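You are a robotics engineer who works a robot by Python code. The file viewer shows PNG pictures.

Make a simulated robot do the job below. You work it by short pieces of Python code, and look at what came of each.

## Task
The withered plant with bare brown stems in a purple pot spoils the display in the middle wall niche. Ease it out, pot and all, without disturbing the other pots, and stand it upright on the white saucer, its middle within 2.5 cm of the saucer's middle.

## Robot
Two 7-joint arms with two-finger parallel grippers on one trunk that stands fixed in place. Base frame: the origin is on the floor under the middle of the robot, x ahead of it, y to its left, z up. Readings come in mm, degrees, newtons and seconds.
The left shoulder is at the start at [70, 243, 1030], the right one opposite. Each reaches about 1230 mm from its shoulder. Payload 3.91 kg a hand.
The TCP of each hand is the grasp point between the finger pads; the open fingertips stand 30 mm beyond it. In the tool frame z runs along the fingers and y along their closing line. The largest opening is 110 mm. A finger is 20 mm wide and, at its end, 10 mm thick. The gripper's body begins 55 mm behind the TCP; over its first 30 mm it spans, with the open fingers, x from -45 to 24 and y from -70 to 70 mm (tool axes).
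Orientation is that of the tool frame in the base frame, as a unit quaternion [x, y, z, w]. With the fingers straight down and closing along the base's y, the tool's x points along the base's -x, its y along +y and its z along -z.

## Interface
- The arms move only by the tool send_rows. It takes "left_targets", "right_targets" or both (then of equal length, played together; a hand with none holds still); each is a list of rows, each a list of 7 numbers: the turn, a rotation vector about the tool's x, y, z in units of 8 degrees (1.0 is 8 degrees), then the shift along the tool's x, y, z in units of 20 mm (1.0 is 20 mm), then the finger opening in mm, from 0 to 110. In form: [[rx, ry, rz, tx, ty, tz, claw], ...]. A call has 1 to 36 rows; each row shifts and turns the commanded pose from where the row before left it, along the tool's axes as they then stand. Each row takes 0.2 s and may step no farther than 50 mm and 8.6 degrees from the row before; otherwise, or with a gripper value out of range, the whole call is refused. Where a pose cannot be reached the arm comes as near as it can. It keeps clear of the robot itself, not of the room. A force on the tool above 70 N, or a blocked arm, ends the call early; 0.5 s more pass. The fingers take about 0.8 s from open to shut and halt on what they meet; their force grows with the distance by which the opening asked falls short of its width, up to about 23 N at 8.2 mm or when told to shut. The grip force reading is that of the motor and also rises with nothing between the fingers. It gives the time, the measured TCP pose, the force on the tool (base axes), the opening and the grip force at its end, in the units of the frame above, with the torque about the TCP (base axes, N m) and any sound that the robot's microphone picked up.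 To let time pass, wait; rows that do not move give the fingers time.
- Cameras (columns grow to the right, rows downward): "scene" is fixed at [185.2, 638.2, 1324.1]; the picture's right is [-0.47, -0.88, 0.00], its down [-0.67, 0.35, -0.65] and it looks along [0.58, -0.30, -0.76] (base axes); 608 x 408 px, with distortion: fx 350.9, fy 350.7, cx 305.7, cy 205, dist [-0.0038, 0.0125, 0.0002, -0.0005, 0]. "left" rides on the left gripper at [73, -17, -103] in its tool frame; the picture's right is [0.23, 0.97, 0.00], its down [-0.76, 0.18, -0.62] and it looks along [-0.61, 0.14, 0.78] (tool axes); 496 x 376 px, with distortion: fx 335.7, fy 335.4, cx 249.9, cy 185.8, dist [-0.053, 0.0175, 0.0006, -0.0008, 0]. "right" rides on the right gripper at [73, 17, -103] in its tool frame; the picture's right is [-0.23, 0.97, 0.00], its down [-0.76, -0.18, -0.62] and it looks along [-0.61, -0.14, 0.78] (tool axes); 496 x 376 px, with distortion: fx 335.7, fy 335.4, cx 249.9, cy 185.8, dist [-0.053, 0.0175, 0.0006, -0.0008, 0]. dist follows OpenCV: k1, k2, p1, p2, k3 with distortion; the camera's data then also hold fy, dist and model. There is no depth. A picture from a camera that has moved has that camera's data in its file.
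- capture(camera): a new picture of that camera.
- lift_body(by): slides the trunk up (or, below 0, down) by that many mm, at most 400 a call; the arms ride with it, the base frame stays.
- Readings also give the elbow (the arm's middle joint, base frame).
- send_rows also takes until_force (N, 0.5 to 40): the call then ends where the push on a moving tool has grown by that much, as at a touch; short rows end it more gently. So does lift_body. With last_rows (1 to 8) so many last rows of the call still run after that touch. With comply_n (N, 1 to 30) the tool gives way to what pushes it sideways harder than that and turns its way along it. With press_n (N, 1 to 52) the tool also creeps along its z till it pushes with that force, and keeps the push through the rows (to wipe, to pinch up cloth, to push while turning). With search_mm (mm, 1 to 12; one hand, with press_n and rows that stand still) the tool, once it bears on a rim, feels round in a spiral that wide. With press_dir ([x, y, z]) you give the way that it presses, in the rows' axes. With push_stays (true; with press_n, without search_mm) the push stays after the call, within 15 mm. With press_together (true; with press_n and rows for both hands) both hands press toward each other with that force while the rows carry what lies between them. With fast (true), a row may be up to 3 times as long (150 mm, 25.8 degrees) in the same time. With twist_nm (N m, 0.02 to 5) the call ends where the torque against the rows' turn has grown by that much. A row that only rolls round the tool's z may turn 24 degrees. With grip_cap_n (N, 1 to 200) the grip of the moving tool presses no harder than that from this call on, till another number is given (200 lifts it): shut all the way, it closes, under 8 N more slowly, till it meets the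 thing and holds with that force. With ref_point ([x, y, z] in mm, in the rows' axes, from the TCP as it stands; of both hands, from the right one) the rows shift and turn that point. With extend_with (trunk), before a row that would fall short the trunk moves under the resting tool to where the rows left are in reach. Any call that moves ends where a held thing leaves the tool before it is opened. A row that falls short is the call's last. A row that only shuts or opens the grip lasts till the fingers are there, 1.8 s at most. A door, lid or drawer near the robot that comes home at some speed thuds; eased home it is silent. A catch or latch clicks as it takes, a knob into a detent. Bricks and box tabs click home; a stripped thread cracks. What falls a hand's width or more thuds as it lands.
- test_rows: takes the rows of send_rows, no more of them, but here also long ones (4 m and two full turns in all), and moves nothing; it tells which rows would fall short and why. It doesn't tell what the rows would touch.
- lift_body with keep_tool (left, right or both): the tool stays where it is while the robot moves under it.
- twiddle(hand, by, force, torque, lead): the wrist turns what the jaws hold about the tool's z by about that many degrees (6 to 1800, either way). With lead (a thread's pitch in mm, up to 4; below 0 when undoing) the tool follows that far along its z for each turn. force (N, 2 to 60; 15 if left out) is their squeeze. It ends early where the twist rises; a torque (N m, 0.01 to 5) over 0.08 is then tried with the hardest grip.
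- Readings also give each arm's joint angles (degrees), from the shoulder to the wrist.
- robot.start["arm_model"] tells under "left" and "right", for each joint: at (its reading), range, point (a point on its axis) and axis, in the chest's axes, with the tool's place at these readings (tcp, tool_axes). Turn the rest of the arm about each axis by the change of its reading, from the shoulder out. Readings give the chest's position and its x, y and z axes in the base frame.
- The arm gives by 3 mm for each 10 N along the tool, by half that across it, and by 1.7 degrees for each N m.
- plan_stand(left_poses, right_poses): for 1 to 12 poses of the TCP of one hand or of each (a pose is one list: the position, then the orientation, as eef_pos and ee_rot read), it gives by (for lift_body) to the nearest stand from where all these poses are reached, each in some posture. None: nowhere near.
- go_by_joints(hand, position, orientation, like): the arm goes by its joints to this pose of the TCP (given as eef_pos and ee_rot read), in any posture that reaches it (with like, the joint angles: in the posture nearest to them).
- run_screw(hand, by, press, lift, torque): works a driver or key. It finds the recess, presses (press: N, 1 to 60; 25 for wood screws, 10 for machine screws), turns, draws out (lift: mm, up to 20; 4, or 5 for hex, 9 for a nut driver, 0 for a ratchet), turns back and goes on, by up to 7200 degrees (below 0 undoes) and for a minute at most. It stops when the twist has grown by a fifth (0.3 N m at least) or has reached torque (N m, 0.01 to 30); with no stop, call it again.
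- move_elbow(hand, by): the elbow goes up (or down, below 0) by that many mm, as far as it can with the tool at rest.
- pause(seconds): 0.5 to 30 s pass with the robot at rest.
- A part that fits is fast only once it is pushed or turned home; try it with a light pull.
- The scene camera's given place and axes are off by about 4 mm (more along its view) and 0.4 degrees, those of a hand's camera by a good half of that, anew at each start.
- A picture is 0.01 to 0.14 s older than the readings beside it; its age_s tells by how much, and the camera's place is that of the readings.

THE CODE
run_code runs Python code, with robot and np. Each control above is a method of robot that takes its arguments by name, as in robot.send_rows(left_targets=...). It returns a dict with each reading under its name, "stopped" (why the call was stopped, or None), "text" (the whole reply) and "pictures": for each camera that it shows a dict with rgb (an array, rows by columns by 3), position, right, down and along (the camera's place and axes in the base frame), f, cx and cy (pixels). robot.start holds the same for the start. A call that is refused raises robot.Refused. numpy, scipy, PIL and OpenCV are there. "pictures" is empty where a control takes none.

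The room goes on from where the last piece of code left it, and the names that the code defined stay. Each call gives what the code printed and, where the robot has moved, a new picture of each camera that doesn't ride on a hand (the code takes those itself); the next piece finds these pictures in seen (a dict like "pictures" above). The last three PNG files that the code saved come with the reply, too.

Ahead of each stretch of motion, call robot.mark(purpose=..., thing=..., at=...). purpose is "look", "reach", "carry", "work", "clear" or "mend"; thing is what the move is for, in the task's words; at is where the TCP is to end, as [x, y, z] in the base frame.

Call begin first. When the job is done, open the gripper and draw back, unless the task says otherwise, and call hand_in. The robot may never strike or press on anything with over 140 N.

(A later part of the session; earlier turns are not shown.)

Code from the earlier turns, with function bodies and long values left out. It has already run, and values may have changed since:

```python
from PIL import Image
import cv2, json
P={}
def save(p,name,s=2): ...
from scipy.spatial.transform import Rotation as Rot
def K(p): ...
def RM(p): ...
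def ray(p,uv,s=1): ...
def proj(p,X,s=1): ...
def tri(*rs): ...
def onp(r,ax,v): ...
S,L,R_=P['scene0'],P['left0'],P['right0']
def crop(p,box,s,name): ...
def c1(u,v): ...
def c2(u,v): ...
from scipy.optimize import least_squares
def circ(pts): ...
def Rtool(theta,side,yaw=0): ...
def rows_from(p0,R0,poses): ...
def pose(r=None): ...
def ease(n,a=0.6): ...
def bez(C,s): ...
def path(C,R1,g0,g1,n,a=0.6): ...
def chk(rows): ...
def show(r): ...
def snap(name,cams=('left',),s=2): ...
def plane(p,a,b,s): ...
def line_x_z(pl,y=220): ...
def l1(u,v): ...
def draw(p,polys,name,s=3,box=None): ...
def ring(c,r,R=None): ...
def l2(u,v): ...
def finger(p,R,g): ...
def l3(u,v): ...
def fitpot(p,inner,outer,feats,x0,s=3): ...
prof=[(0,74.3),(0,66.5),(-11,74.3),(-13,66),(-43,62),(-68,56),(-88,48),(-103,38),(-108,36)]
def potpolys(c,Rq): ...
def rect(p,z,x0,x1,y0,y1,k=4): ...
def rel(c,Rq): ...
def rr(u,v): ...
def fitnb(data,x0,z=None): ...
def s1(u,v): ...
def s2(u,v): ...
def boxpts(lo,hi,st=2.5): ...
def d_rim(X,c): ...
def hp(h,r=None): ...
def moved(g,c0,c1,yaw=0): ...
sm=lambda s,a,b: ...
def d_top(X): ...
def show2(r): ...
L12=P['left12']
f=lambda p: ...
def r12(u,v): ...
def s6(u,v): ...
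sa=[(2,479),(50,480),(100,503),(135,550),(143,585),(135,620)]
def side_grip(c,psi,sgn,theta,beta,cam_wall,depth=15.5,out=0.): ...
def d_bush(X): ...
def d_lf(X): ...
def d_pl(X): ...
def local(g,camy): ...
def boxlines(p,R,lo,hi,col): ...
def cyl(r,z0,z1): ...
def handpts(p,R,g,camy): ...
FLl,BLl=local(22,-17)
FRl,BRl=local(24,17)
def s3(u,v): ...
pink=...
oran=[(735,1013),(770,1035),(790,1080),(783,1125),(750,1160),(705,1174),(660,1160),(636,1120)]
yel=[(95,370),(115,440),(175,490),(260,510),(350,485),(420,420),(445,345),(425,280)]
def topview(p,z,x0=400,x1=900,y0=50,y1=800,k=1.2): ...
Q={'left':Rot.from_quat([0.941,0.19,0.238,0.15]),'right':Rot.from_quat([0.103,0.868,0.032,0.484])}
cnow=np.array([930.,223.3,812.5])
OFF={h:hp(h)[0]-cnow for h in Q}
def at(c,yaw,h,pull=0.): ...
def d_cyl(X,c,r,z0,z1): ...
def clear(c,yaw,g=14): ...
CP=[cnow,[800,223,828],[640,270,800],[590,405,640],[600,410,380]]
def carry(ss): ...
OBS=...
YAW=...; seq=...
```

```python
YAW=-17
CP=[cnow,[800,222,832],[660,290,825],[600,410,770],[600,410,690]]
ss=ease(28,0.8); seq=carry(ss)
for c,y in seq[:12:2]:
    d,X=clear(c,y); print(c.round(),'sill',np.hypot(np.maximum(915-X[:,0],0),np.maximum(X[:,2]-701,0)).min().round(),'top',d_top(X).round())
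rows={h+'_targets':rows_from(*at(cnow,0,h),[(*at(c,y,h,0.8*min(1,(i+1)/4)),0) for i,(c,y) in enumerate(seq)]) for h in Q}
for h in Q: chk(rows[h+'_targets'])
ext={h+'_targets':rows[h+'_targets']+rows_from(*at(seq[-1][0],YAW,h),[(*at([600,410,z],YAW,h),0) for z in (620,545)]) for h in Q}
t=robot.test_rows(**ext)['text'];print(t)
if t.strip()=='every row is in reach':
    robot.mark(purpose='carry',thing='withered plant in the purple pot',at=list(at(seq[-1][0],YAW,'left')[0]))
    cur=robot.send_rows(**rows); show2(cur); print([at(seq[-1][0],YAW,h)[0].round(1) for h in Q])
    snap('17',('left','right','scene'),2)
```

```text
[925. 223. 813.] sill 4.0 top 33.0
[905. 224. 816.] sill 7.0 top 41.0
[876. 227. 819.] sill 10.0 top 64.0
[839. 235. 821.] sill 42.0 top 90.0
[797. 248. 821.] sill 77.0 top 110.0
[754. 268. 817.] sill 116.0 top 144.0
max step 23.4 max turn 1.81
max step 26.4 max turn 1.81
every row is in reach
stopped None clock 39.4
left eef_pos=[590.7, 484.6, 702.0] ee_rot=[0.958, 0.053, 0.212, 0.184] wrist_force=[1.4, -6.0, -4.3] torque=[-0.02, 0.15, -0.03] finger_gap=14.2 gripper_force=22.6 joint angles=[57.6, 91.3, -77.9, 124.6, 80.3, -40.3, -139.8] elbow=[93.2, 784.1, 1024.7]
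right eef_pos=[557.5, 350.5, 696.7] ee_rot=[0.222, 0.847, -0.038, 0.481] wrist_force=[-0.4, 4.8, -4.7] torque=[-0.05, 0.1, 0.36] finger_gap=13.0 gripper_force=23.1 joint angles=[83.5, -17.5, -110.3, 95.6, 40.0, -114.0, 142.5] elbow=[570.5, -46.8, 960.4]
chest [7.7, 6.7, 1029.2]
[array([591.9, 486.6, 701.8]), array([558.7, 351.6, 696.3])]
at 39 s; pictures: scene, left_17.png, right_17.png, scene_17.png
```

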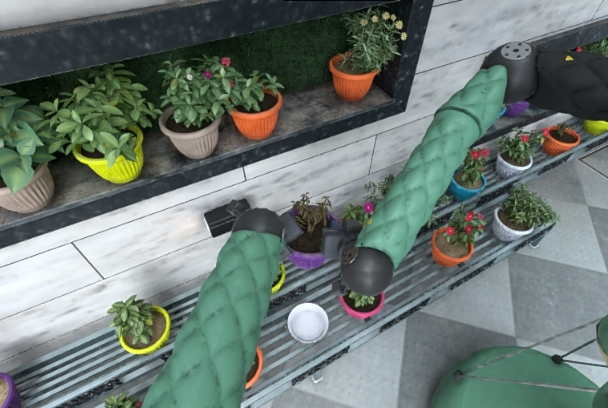

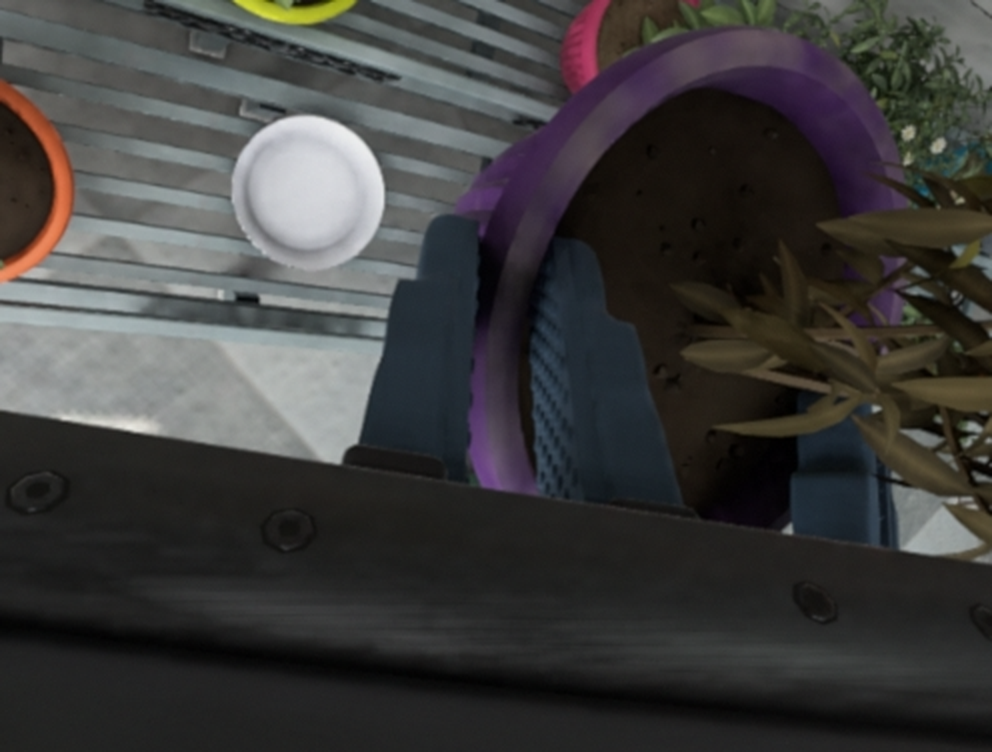

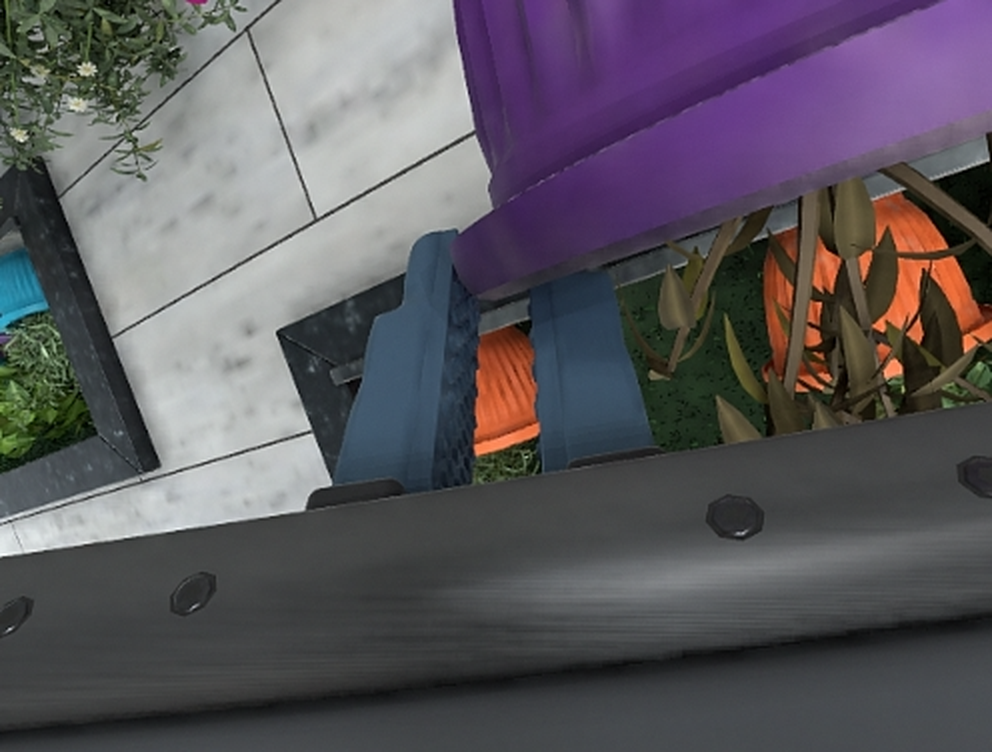

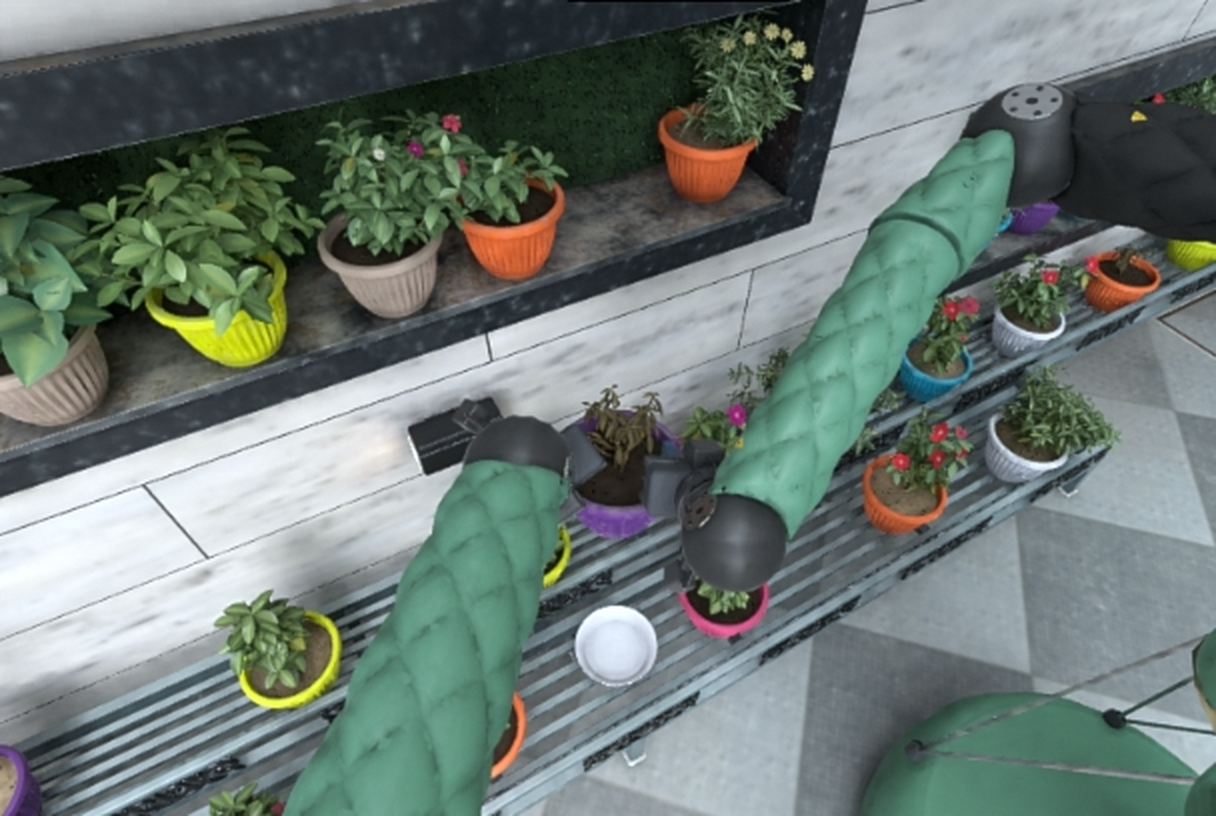

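```python
L17=P['left17']
def white_edge(p,c,rmax,thr=None,angs=None):
    g=p['rgb'].astype(float).min(2); g=cv2.GaussianBlur(g,(0,0),0.6); out=[]
    for a in (angs if angs is not None else np.linspace(0,2*np.pi,48,endpoint=False)):
        r=np.arange(rmax*0.7,rmax*1.25,0.1); x=c[0]+r*np.cos(a);y=c[1]+r*np.sin(a)
        v=cv2.remap(g.astype(np.float32),x.astype(np.float32)[None],y.astype(np.float32)[None],cv2.INTER_LINEAR)[0]
        d=v[:-10]-v[10:]; i=np.argmax(d)+5; out.append((x[i],y[i]))
    return out
e17=white_edge(L17,(154,96),38); eS=white_edge(S,(308,323),20.3)
def rcirc(pts):
    pts=np.array(pts)[:,:2]; f=lambda q:np.linalg.norm(pts-q[:2],axis=1)-q[2]
    return least_squares(f,[*pts.mean(0),68],loss='soft_l1',f_scale=0.7).x.round(1)
for z in (160,175,190): print(z,rcirc([onp(ray(L17,q),2,z) for q in e17]),rcirc([onp(ray(S,q),2,z) for q in eS]),circ([onp(ray(L12,q,3),2,z) for q in sa])[0])
robot.mark(purpose='carry',thing='withered plant in the purple pot',at=list(hp('left')[0]+[0,0,-300]))
cur=robot.lift_body(by=-230); show2(cur)
snap('18',('left','right','scene'),2)
```

```text
160 [598.  405.5  70.4] [605.9 408.9  70.3] [592.8 409.1  72.8]
175 [598.4 408.8  68.8] [600.4 411.8  69.4] [598.6 408.1  71.4]
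190 [598.8 412.1  67.2] [595.  414.8  68.5] [604.2 407.2  70. ]
stopped None clock 42.8
left eef_pos=[590.6, 483.6, 472.9] ee_rot=[0.959, 0.053, 0.211, 0.184] wrist_force=[2.1, -3.6, -3.4] torque=[0.05, 0.08, 0.03] finger_gap=14.2 gripper_force=23.0 joint angles=[60.8, 91.2, -81.3, 124.3, 80.2, -40.3, -139.9] elbow=[94.7, 784.4, 794.3]
right eef_pos=[557.7, 349.9, 468.3] ee_rot=[0.221, 0.847, -0.038, 0.483] wrist_force=[-1.8, 3.7, -3.9] torque=[-0.03, 0.15, 0.36] finger_gap=13.0 gripper_force=22.9 joint angles=[83.4, -17.6, -110.4, 95.1, 40.0, -113.8, 142.4] elbow=[570.6, -44.1, 732.7]
chest [4.6, 5.6, 801.4]
at 43 s; pictures: scene, left_18.png, right_18.png, scene_18.png
```

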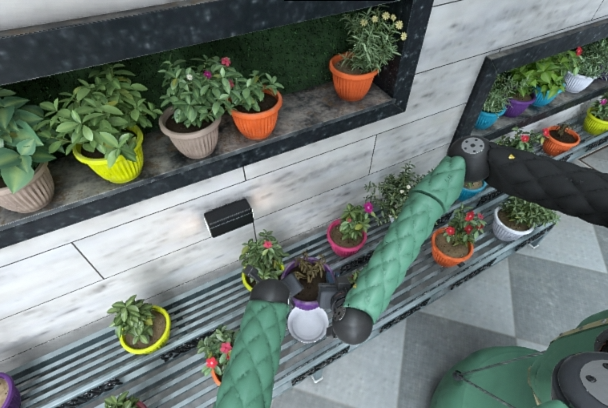

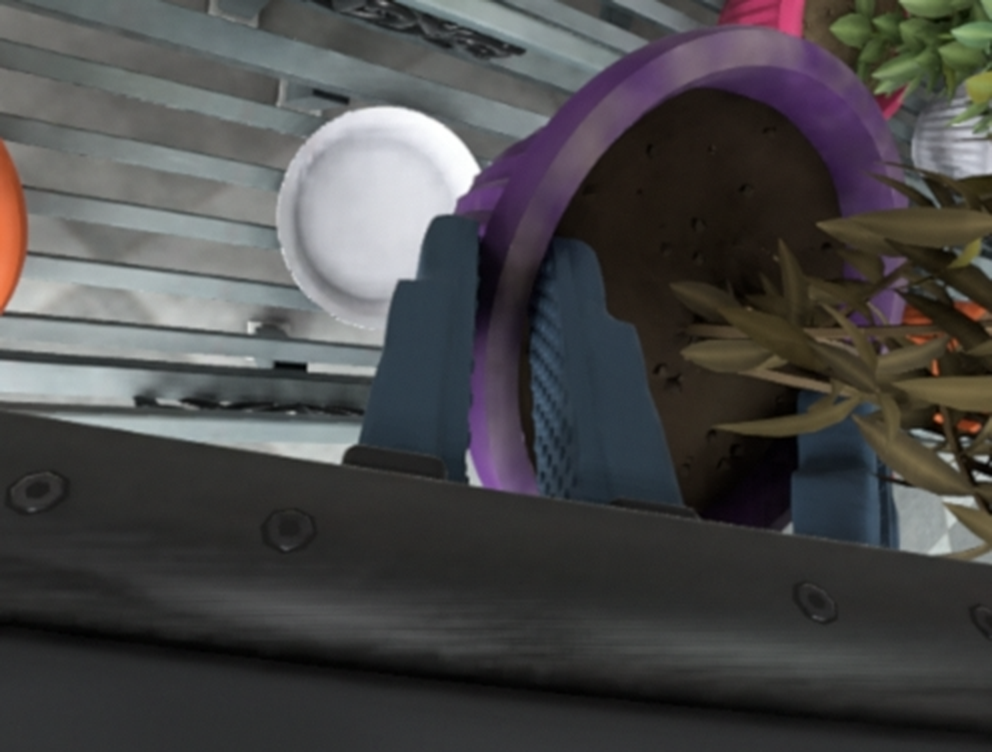

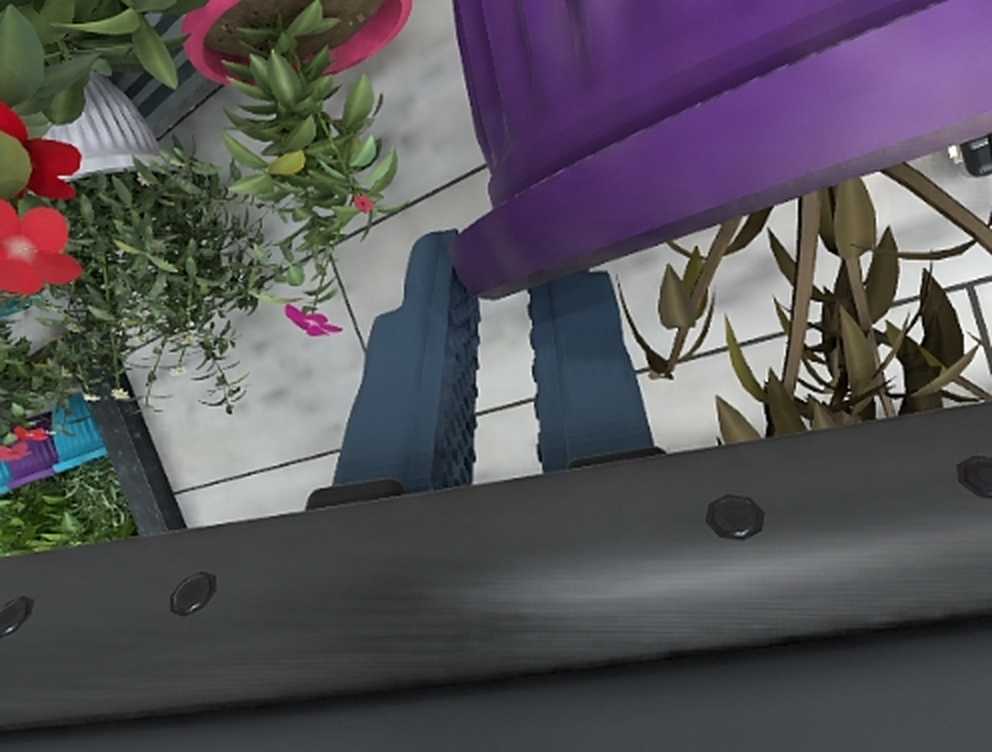

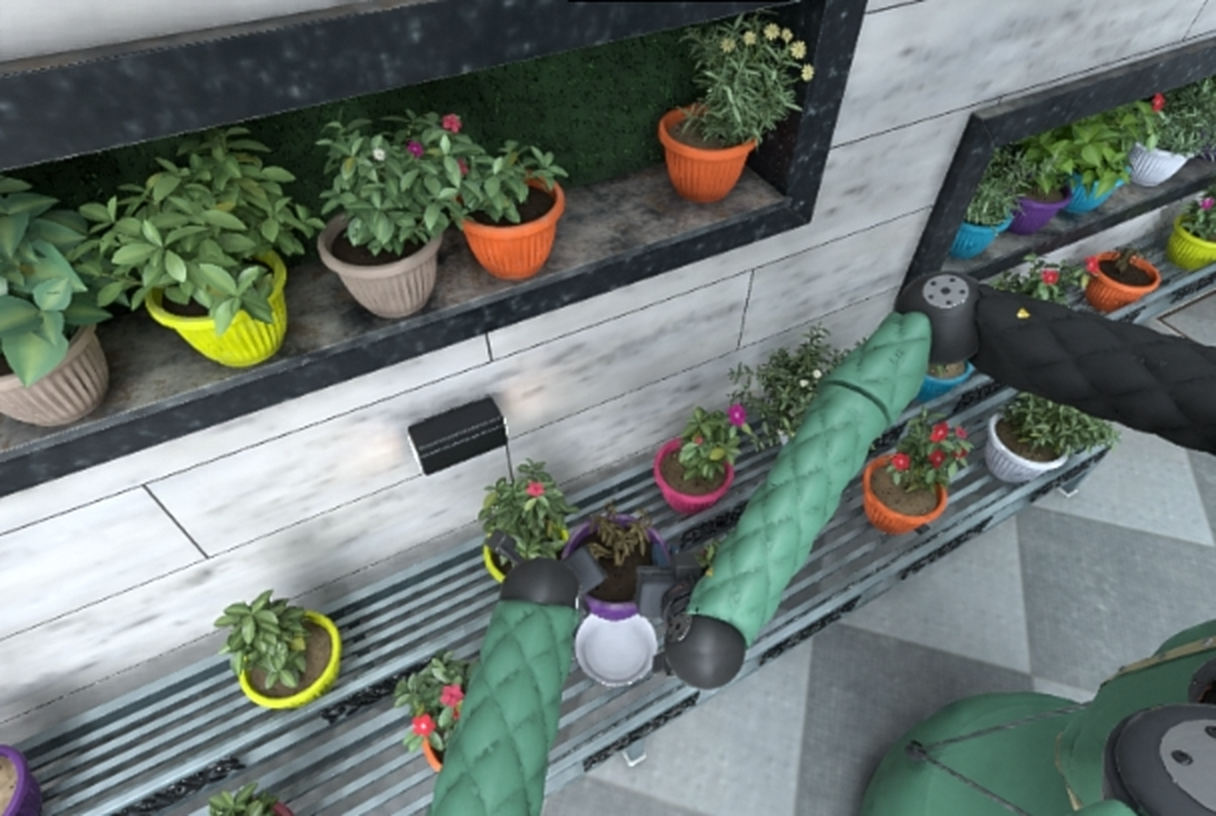

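```python
L18=P['left18'];R18=P['right18']
print('red flower',tri(c2(1122,397),ray(R18,(20,248),2)))
e18=white_edge(L18,(193,108),55,angs=np.radians(np.linspace(105,325,40)))
for z in (165,175,185): print(z,rcirc([onp(ray(L17,q),2,z) for q in e17]),rcirc([onp(ray(L18,q),2,z) for q in e18]))
in18=[(519,400),(527,320),(548,240),(590,168),(650,108),(720,74),(770,70),(830,92),(870,140),(530,470)]
c18,R18p=fitpot(L18,in18,[(745,27),(810,40),(870,90),(900,150),(680,38)],{},[599,409,460,0,0,0],s=2)
cest=np.mean([hp(h)[0]-Rot.from_euler('z',YAW,degrees=True).apply(OFF[h]) for h in Q],0); print('by hands',cest)
seq=[([598.5,409,z],YAW) for z in np.linspace(450,250,11)]
print(robot.test_rows(**{h+'_targets':rows_from(*at(cest,YAW,h),[(*at(c,y,h),0) for c,y in seq]) for h in Q})['text'])
draw(L18,potpolys(c18,R18p)[:3]+[(ring([598.5,409,175],69),(255,0,0))],'c1.png',3)
```

```text
red flower (array([541.4, 235. , 405.2]), [3.9, 3.9])
165 [598.2 406.6  69.9] [596.4 404.2  70.6]
175 [598.4 408.8  68.8] [596.8 407.6  68.9]
185 [598.7 411.   67.7] [597.2 411.   67.2]
centre [596.4 410.8 467.5] rot [  -5.1    3.6 -143.5] axis [ 0.079 -0.024  0.997] rms 2.0
by hands [598.81444229 407.64078562 461.55      ]
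every row is in reach
at 43 s; pictures: scene, c1.png
```

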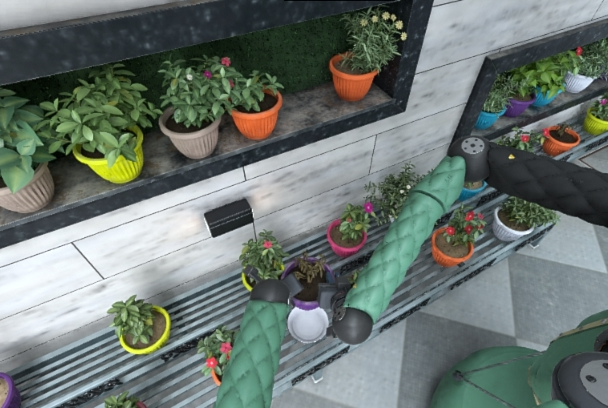

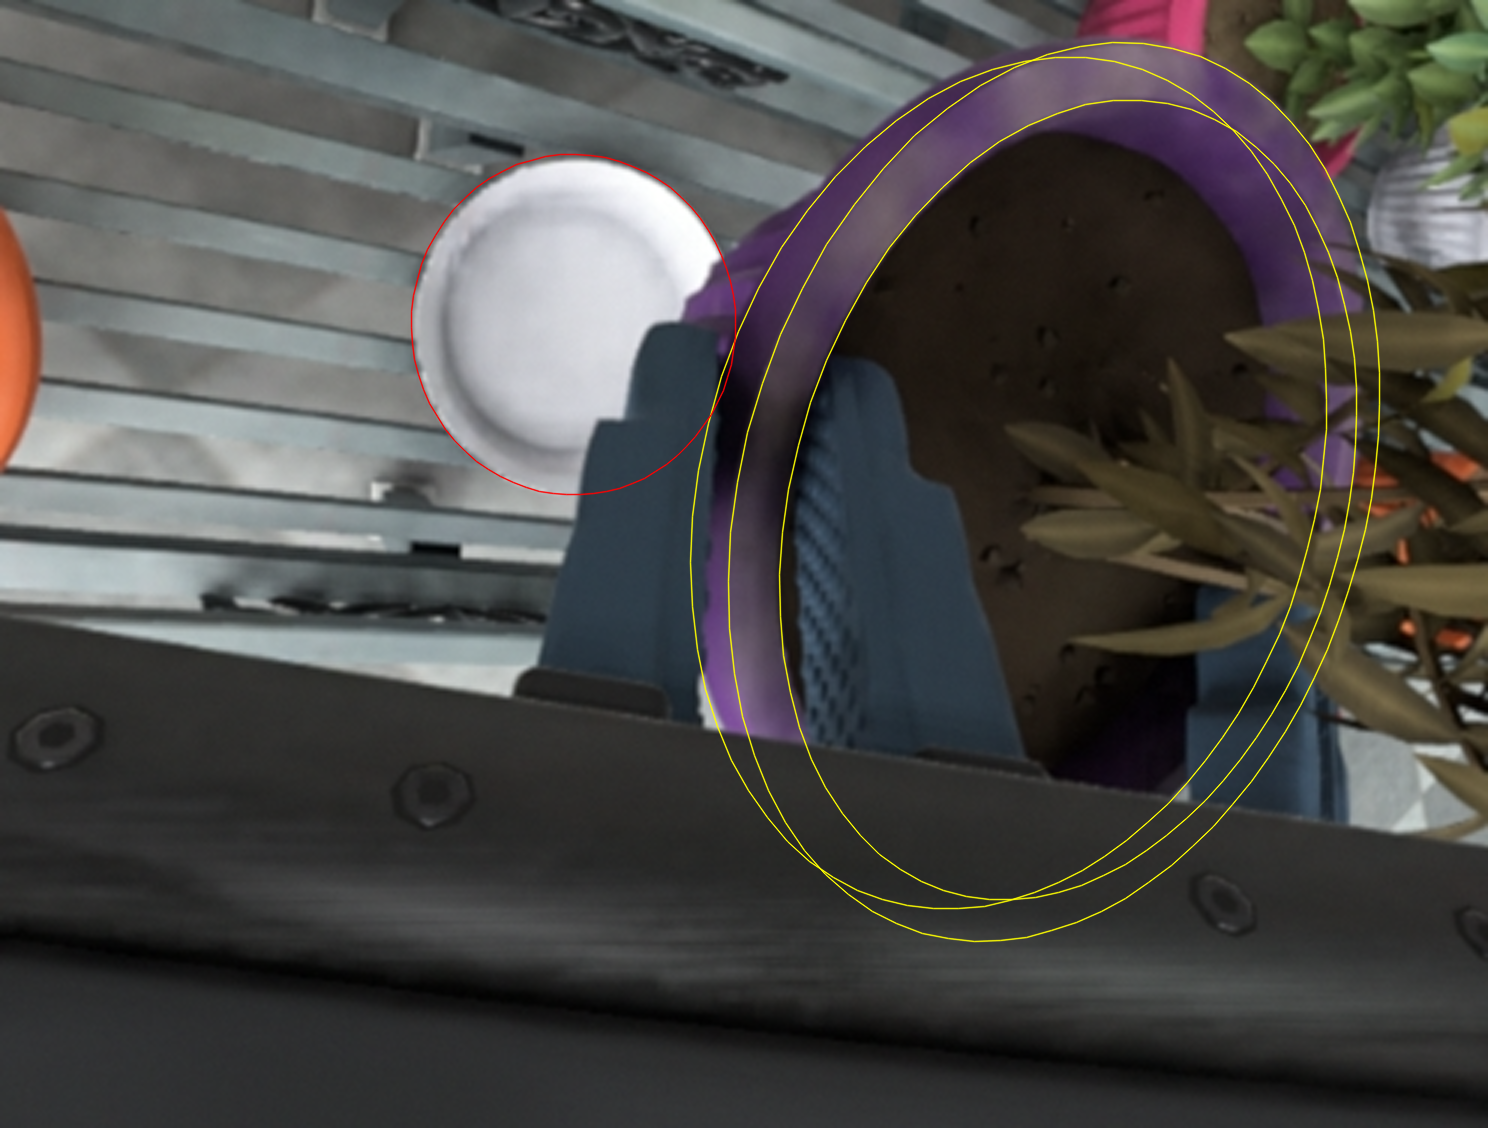

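```python
zs=list(np.linspace(cest[2],290,15)[1:])+list(np.arange(285,244,-5.))
seq=[([cest[0]+(600-cest[0])*min(1,(i+1)/6),cest[1]+(410-cest[1])*min(1,(i+1)/6),z],YAW-2*min(1,(i+1)/6)) for i,z in enumerate(zs)]
rows={h+'_targets':rows_from(*at(cest,YAW,h),[(*at(c,y,h),0) for c,y in seq]) for h in Q}
t=robot.test_rows(**rows)['text'];print(t)
if t.strip()=='every row is in reach':
    robot.mark(purpose='carry',thing='withered plant in the purple pot',at=list(at([600,410,258],-19,'left')[0]))
    cur=robot.send_rows(**rows,until_force=2.5); show2(cur)
    YAW=-19
    print('rim centre',np.mean([hp(h)[0]-Rot.from_euler('z',YAW,degrees=True).apply(OFF[h]) for h in Q],0))
    snap('19',('left','right','scene'),2)
```

```text
every row is in reach
stopped stopped in row 1 (left hand): the force on the tool changed by as much as was asked; the commanded pose now lies on the row's line, as far along as the tool got clock 43.8
left eef_pos=[591.0, 484.6, 468.6] ee_rot=[0.959, 0.049, 0.212, 0.182] wrist_force=[1.7, -4.5, -4.5] torque=[0.12, 0.01, 0.11] finger_gap=14.2 gripper_force=22.8 joint angles=[60.5, 91.0, -81.4, 124.1, 79.9, -40.0, -140.2] elbow=[96.6, 783.3, 792.9]
right eef_pos=[558.1, 350.1, 464.1] ee_rot=[0.221, 0.847, -0.041, 0.481] wrist_force=[-1.6, 4.1, -4.1] torque=[-0.11, 0.24, 0.29] finger_gap=12.9 gripper_force=23.5 joint angles=[83.0, -17.7, -110.7, 94.8, 39.7, -113.7, 142.1] elbow=[571.0, -47.2, 729.5]
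chest [4.7, 5.7, 801.2]
>> stopped in row 1 (left hand): the force on the tool changed by as much as was asked; the commanded pose now lies on the row's line, as far along as the tool got
rim centre [598.88151038 407.38555808 457.3       ]
at 44 s; pictures: scene, left_19.png, right_19.png, scene_19.png
```

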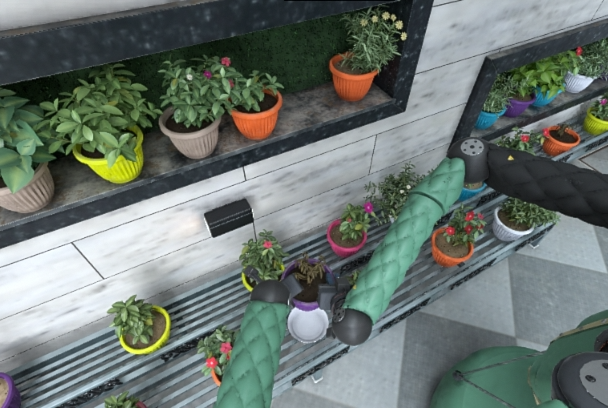

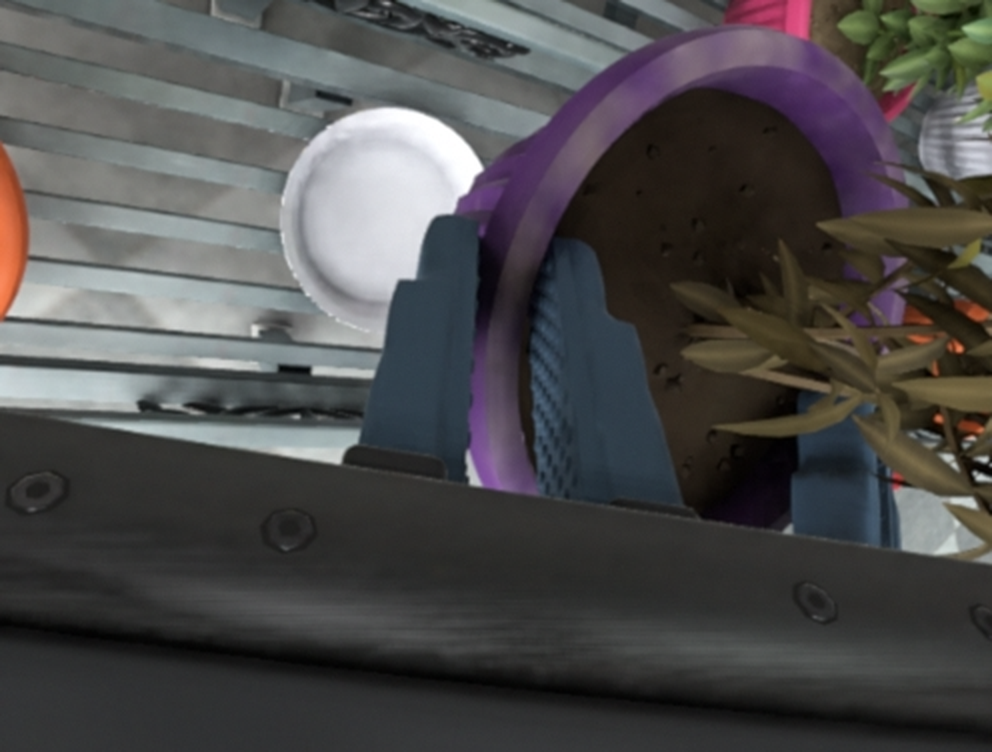

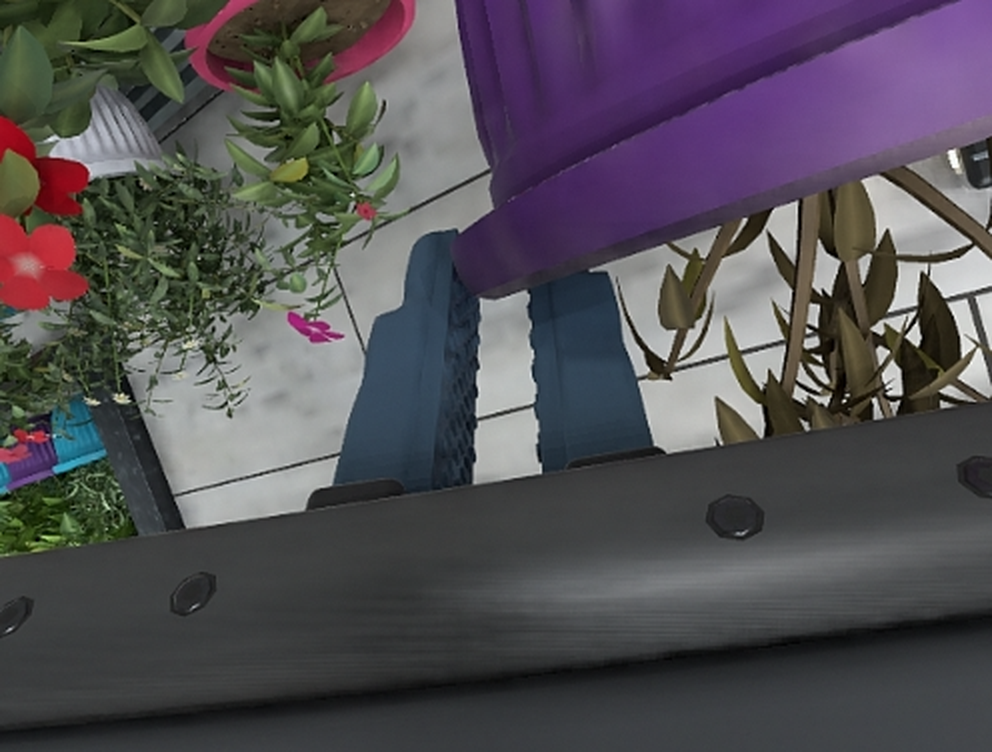

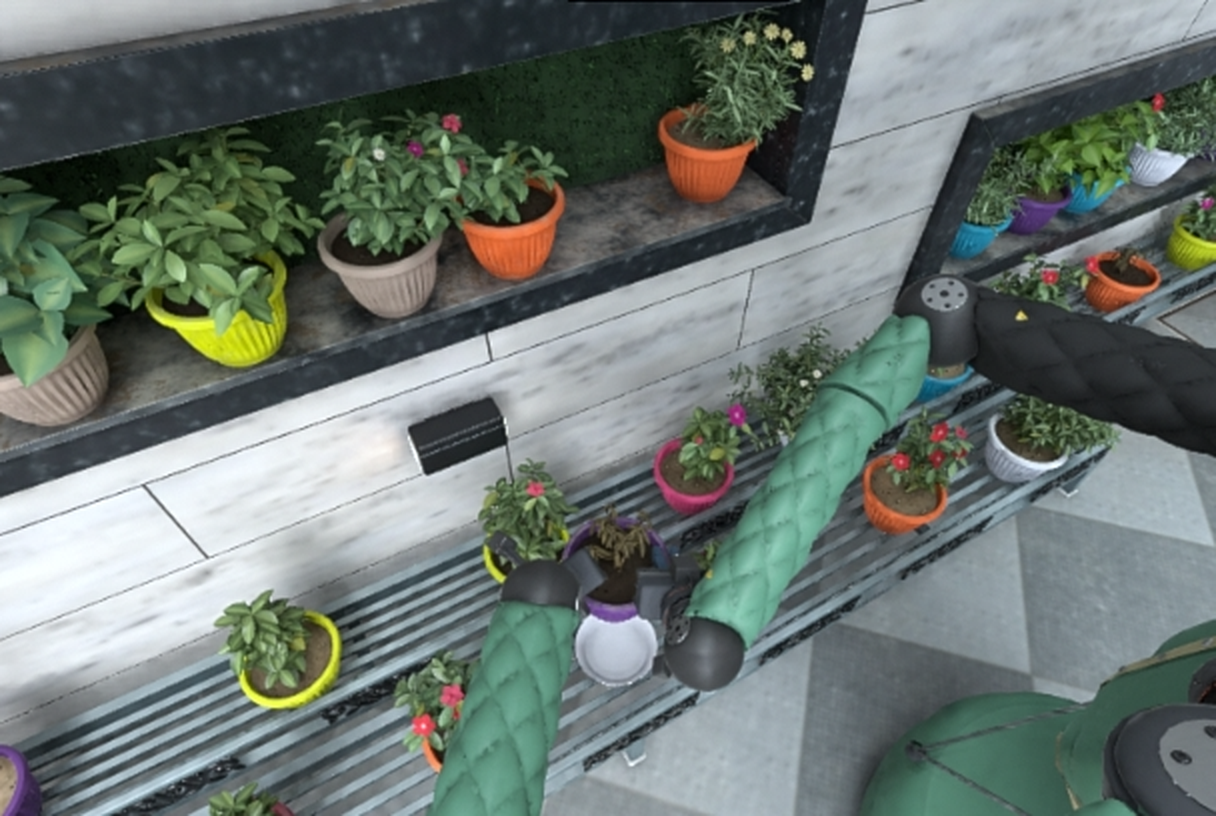

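```python
Y0=-17.2
def centre(yaw): return np.mean([hp(h)[0]-Rot.from_euler('z',yaw,degrees=True).apply(OFF[h]) for h in Q],0)
c0=centre(Y0)
seq=[(c0+(np.array([600,410,365])-c0)*s,Y0+(-19-Y0)*s) for s in ease(8,0.8)]
rows={h+'_targets':rows_from(*at(c0,Y0,h),[(*at(c,y,h),0) for c,y in seq])+[[0,0,0,0,0,0,0]]*2 for h in Q}
robot.mark(purpose='carry',thing='withered plant in the purple pot',at=list(at([600,410,258],-19,'left')[0]))
cur=robot.send_rows(**rows); show2(cur); print(centre(-19),np.array(cur['left_wrist_force'])+cur['right_wrist_force'])
snap('20',('left','right'),2)
R19=P['right19'];R20=P['right20']
f=lambda p,b:cv2.resize(p['rgb'][b[1]:b[3],b[0]:b[2]],None,fx=4,fy=4,interpolation=cv2.INTER_CUBIC)
Image.fromarray(np.hstack([f(R19,(0,0,180,280)),f(R20,(0,0,220,280))])).save('c1.png')
```

```text
stopped None clock 45.8
left eef_pos=[596.1, 486.9, 375.3] ee_rot=[0.959, 0.037, 0.209, 0.186] wrist_force=[0.9, -6.2, -4.2] torque=[0.0, 0.11, 0.08] finger_gap=14.2 gripper_force=23.6 joint angles=[54.6, 86.5, -84.8, 118.4, 75.5, -32.3, -142.1] elbow=[127.0, 780.5, 765.1]
right eef_pos=[556.2, 353.1, 370.5] ee_rot=[0.237, 0.843, -0.046, 0.482] wrist_force=[-2.0, 6.3, -4.7] torque=[-0.05, 0.1, 0.33] finger_gap=13.0 gripper_force=23.3 joint angles=[76.2, -19.4, -116.3, 88.0, 36.0, -110.7, 145.1] elbow=[551.8, -29.7, 669.6]
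chest [6.0, 5.4, 802.5]
[600.48151038 410.03555808 363.85      ] [-1.1  0.1 -8.9]
at 46 s; pictures: scene, left_20.png, right_20.png, c1.png
```

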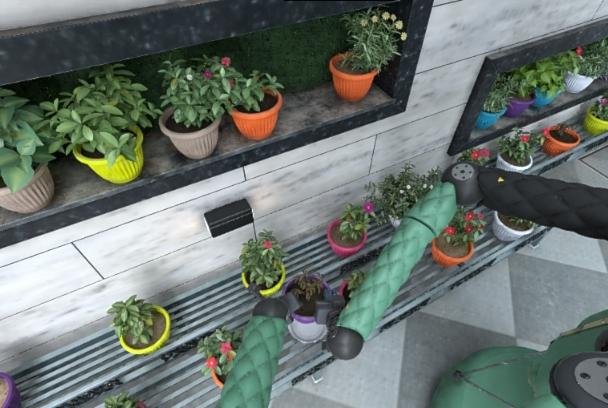

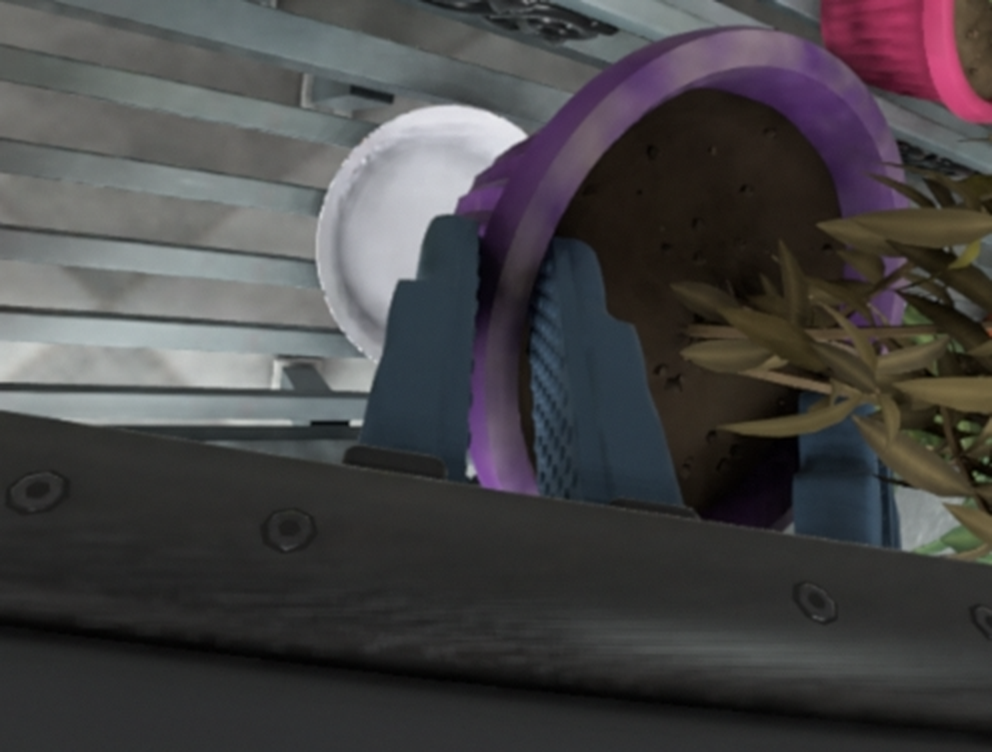

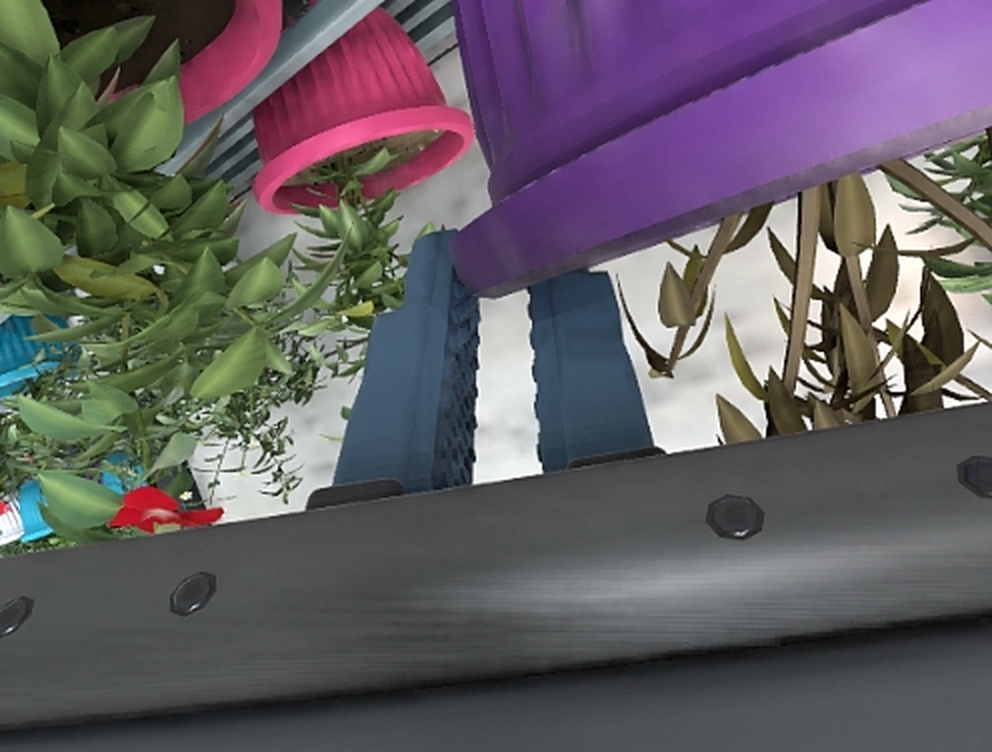

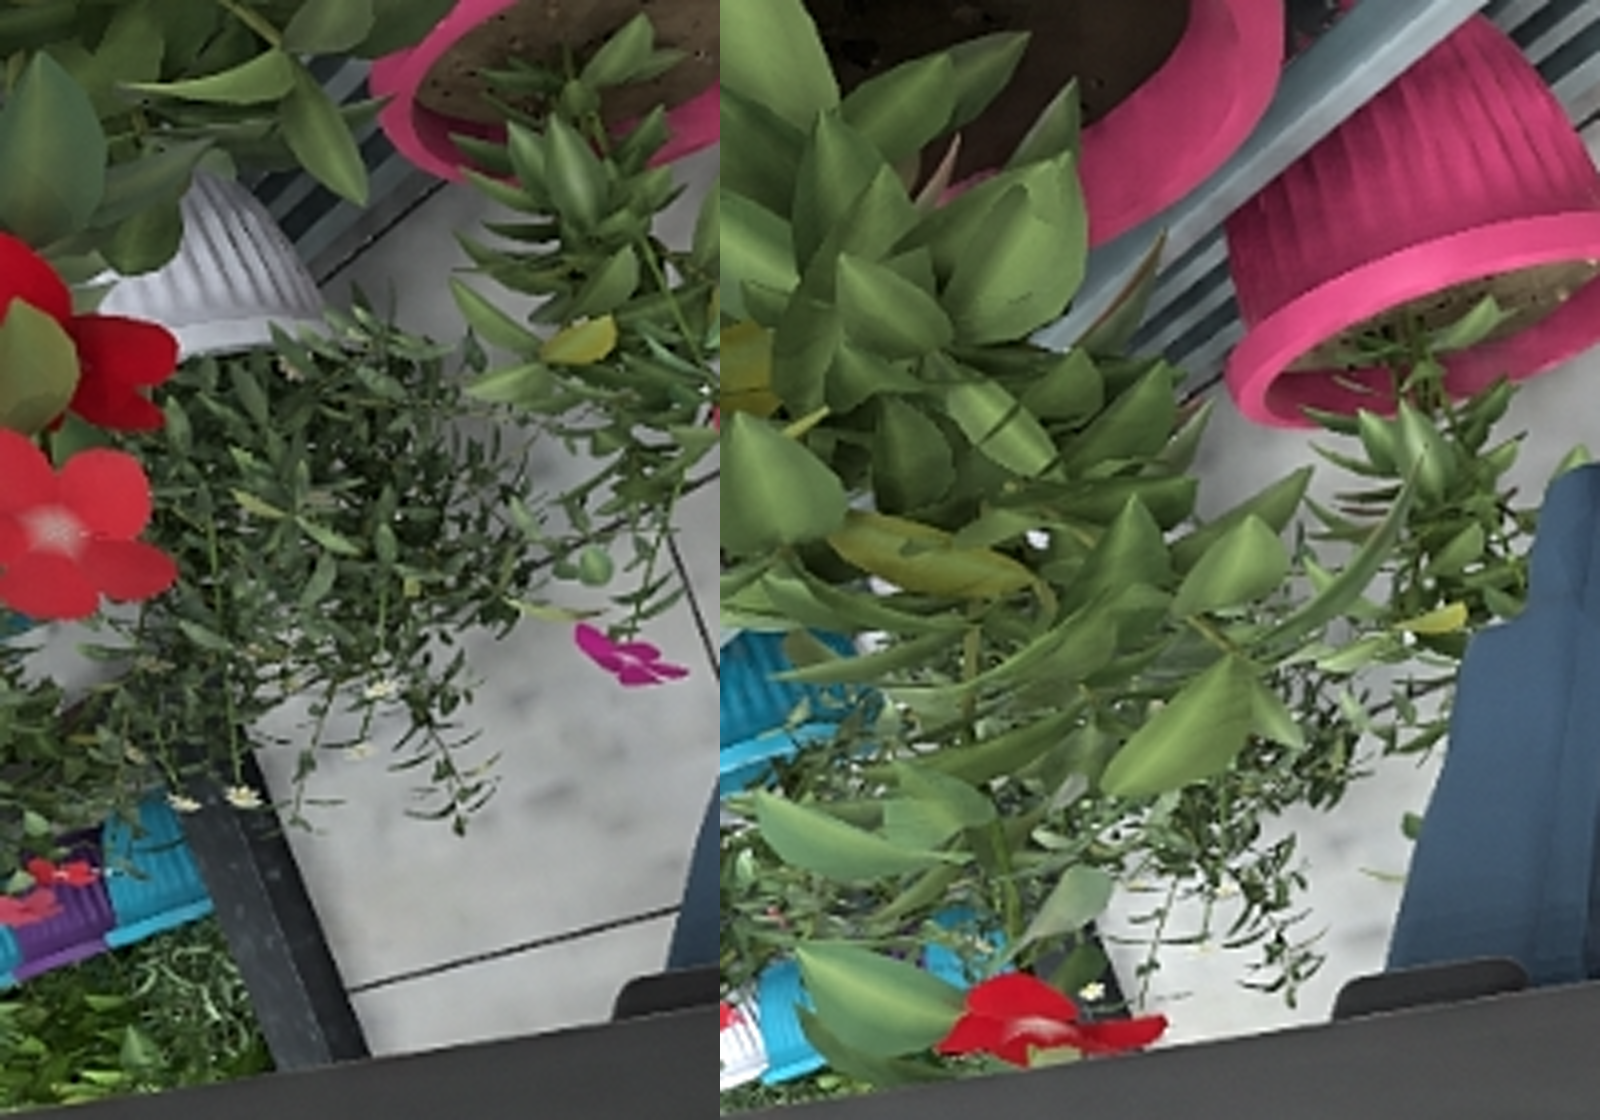

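```python
pts=[]
for a,b in [((280,60),(525,665)),((362,205),(583,747)),((125,87),(385,792)),((42,50),(78,945)),((55,528),None)]:
    if b is None: continue
    X,e=tri(ray(R19,a,4),ray(R20,b,4)); pts.append(X); print(X,e)
for nm,a,b in [('leaf L',c2(950,530),ray(R20,(355,150),4)),('leaf L2',c2(945,470),ray(R20,(355,150),4)),('leaf tl',c2(905,385),ray(R20,(705,440),4))]:
    X,e=tri(a,b);print(nm,X,e)
p,R=at([600,410,259],-19,'right'); B_=p+R.apply(BRl)
for X in pts: print('horizontal gap',np.linalg.norm(B_[:,:2]-X[:2],axis=1).min().round())
print('body min y',B_[np.argmin(B_[:,1])].round(), 'to foliage axis',np.linalg.norm(B_[:,:2]-[560,232],axis=1).min().round())
def r20(u,v): return ray(R20,(u,v),4)
print('pink rim',[onp(r20(*q),2,255).round() for q in [(565,30),(540,110),(470,185),(380,240)]])
```

```text
[576.1 261.3 345.9] [1.1, 1.1]
[591.8 247.6 359.3] [0.8, 0.8]
[546.7 266.9 358. ] [0.5, 0.5]
[512.2 289.7 368.4] [12.7, 12.7]
leaf L [577.4 271.6 271.1] [3.6, 3.6]
leaf L2 [601.  251.  257.2] [9.8, 9.8]
leaf tl [623.7 270.2 316.9] [2.0, 2.0]
horizontal gap 82.0
horizontal gap 103.0
horizontal gap 55.0
horizontal gap 15.0
body min y [506. 303. 323.] to foliage axis 90.0
pink rim [array([608., 284., 255.]), array([618., 263., 255.]), array([621., 237., 255.]), array([616., 214., 255.])]
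at 46 s; pictures: none, as the robot has not moved
```

```python
c0=centre(-19)
def down(c0,cs,tail=0): return {h+'_targets':rows_from(*at(c0,-19,h),[(*at(c,-19,h),0) for c in cs])+[[0,0,0,0,0,0,0]]*tail for h in Q}
robot.mark(purpose='carry',thing='withered plant in the purple pot',at=list(at([600,410,260],-19,'left')[0]))
cur=robot.send_rows(**down(c0,[c0+(np.array([600,409.5,279])-c0)*s for s in ease(8,0.7)])); show2(cur)
net=np.array(cur['left_wrist_force'])+cur['right_wrist_force']; print(centre(-19),net)
if np.linalg.norm(net-[0,0,-8.6])<2.8:
    c0=centre(-19)
    cur=robot.send_rows(**down(c0,[c0+[0,0,-2.*k] for k in range(1,16)]),until_force=4); show2(cur)
    print(centre(-19),np.array(cur['left_wrist_force'])+cur['right_wrist_force'])
snap('21',('left','right','scene'),2)
```

```text
stopped None clock 47.8
left eef_pos=[595.4, 486.2, 290.2] ee_rot=[0.959, 0.033, 0.208, 0.187] wrist_force=[0.8, -6.6, -5.0] torque=[0.09, 0.09, -0.01] finger_gap=14.2 gripper_force=22.8 joint angles=[49.7, 81.8, -87.3, 112.7, 70.5, -26.1, -141.0] elbow=[156.8, 770.1, 729.1]
right eef_pos=[555.7, 352.6, 285.7] ee_rot=[0.237, 0.843, -0.046, 0.482] wrist_force=[-0.2, 6.5, -4.3] torque=[-0.01, 0.09, 0.36] finger_gap=12.9 gripper_force=23.3 joint angles=[67.6, -19.4, -118.7, 81.2, 28.2, -107.9, 143.6] elbow=[525.3, -33.5, 597.7]
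chest [5.1, 5.0, 803.2]
[599.88151038 409.43555808 278.9       ] [ 0.6 -0.1 -9.3]
stopped stopped in row 15 (right hand): the force on the tool changed by as much as was asked; the commanded pose now lies on the row's line, as far along as the tool got clock 51.4
left eef_pos=[593.5, 487.1, 264.4] ee_rot=[0.959, 0.034, 0.211, 0.187] wrist_force=[0.8, -2.5, -2.2] torque=[0.0, -0.05, -0.05] finger_gap=14.2 gripper_force=22.2 joint angles=[48.0, 80.3, -87.8, 110.7, 68.7, -23.9, -140.3] elbow=[165.3, 768.1, 719.7]
right eef_pos=[556.0, 353.4, 258.5] ee_rot=[0.235, 0.842, -0.047, 0.483] wrist_force=[-0.8, 4.7, -0.3] torque=[-0.13, -0.01, 0.32] finger_gap=12.6 gripper_force=23.0 joint angles=[63.6, -18.8, -118.0, 78.5, 23.5, -107.5, 141.3] elbow=[512.4, -36.0, 565.2]
chest [4.7, 4.7, 803.3]
>> stopped in row 15 (right hand): the force on the tool changed by as much as was asked; the commanded pose now lies on the row's line, as far along as the tool got
[599.08151038 410.28555808 252.4       ] [ 0.   2.2 -2.5]
at 51 s; pictures: scene, left_21.png, right_21.png, scene_21.png
```

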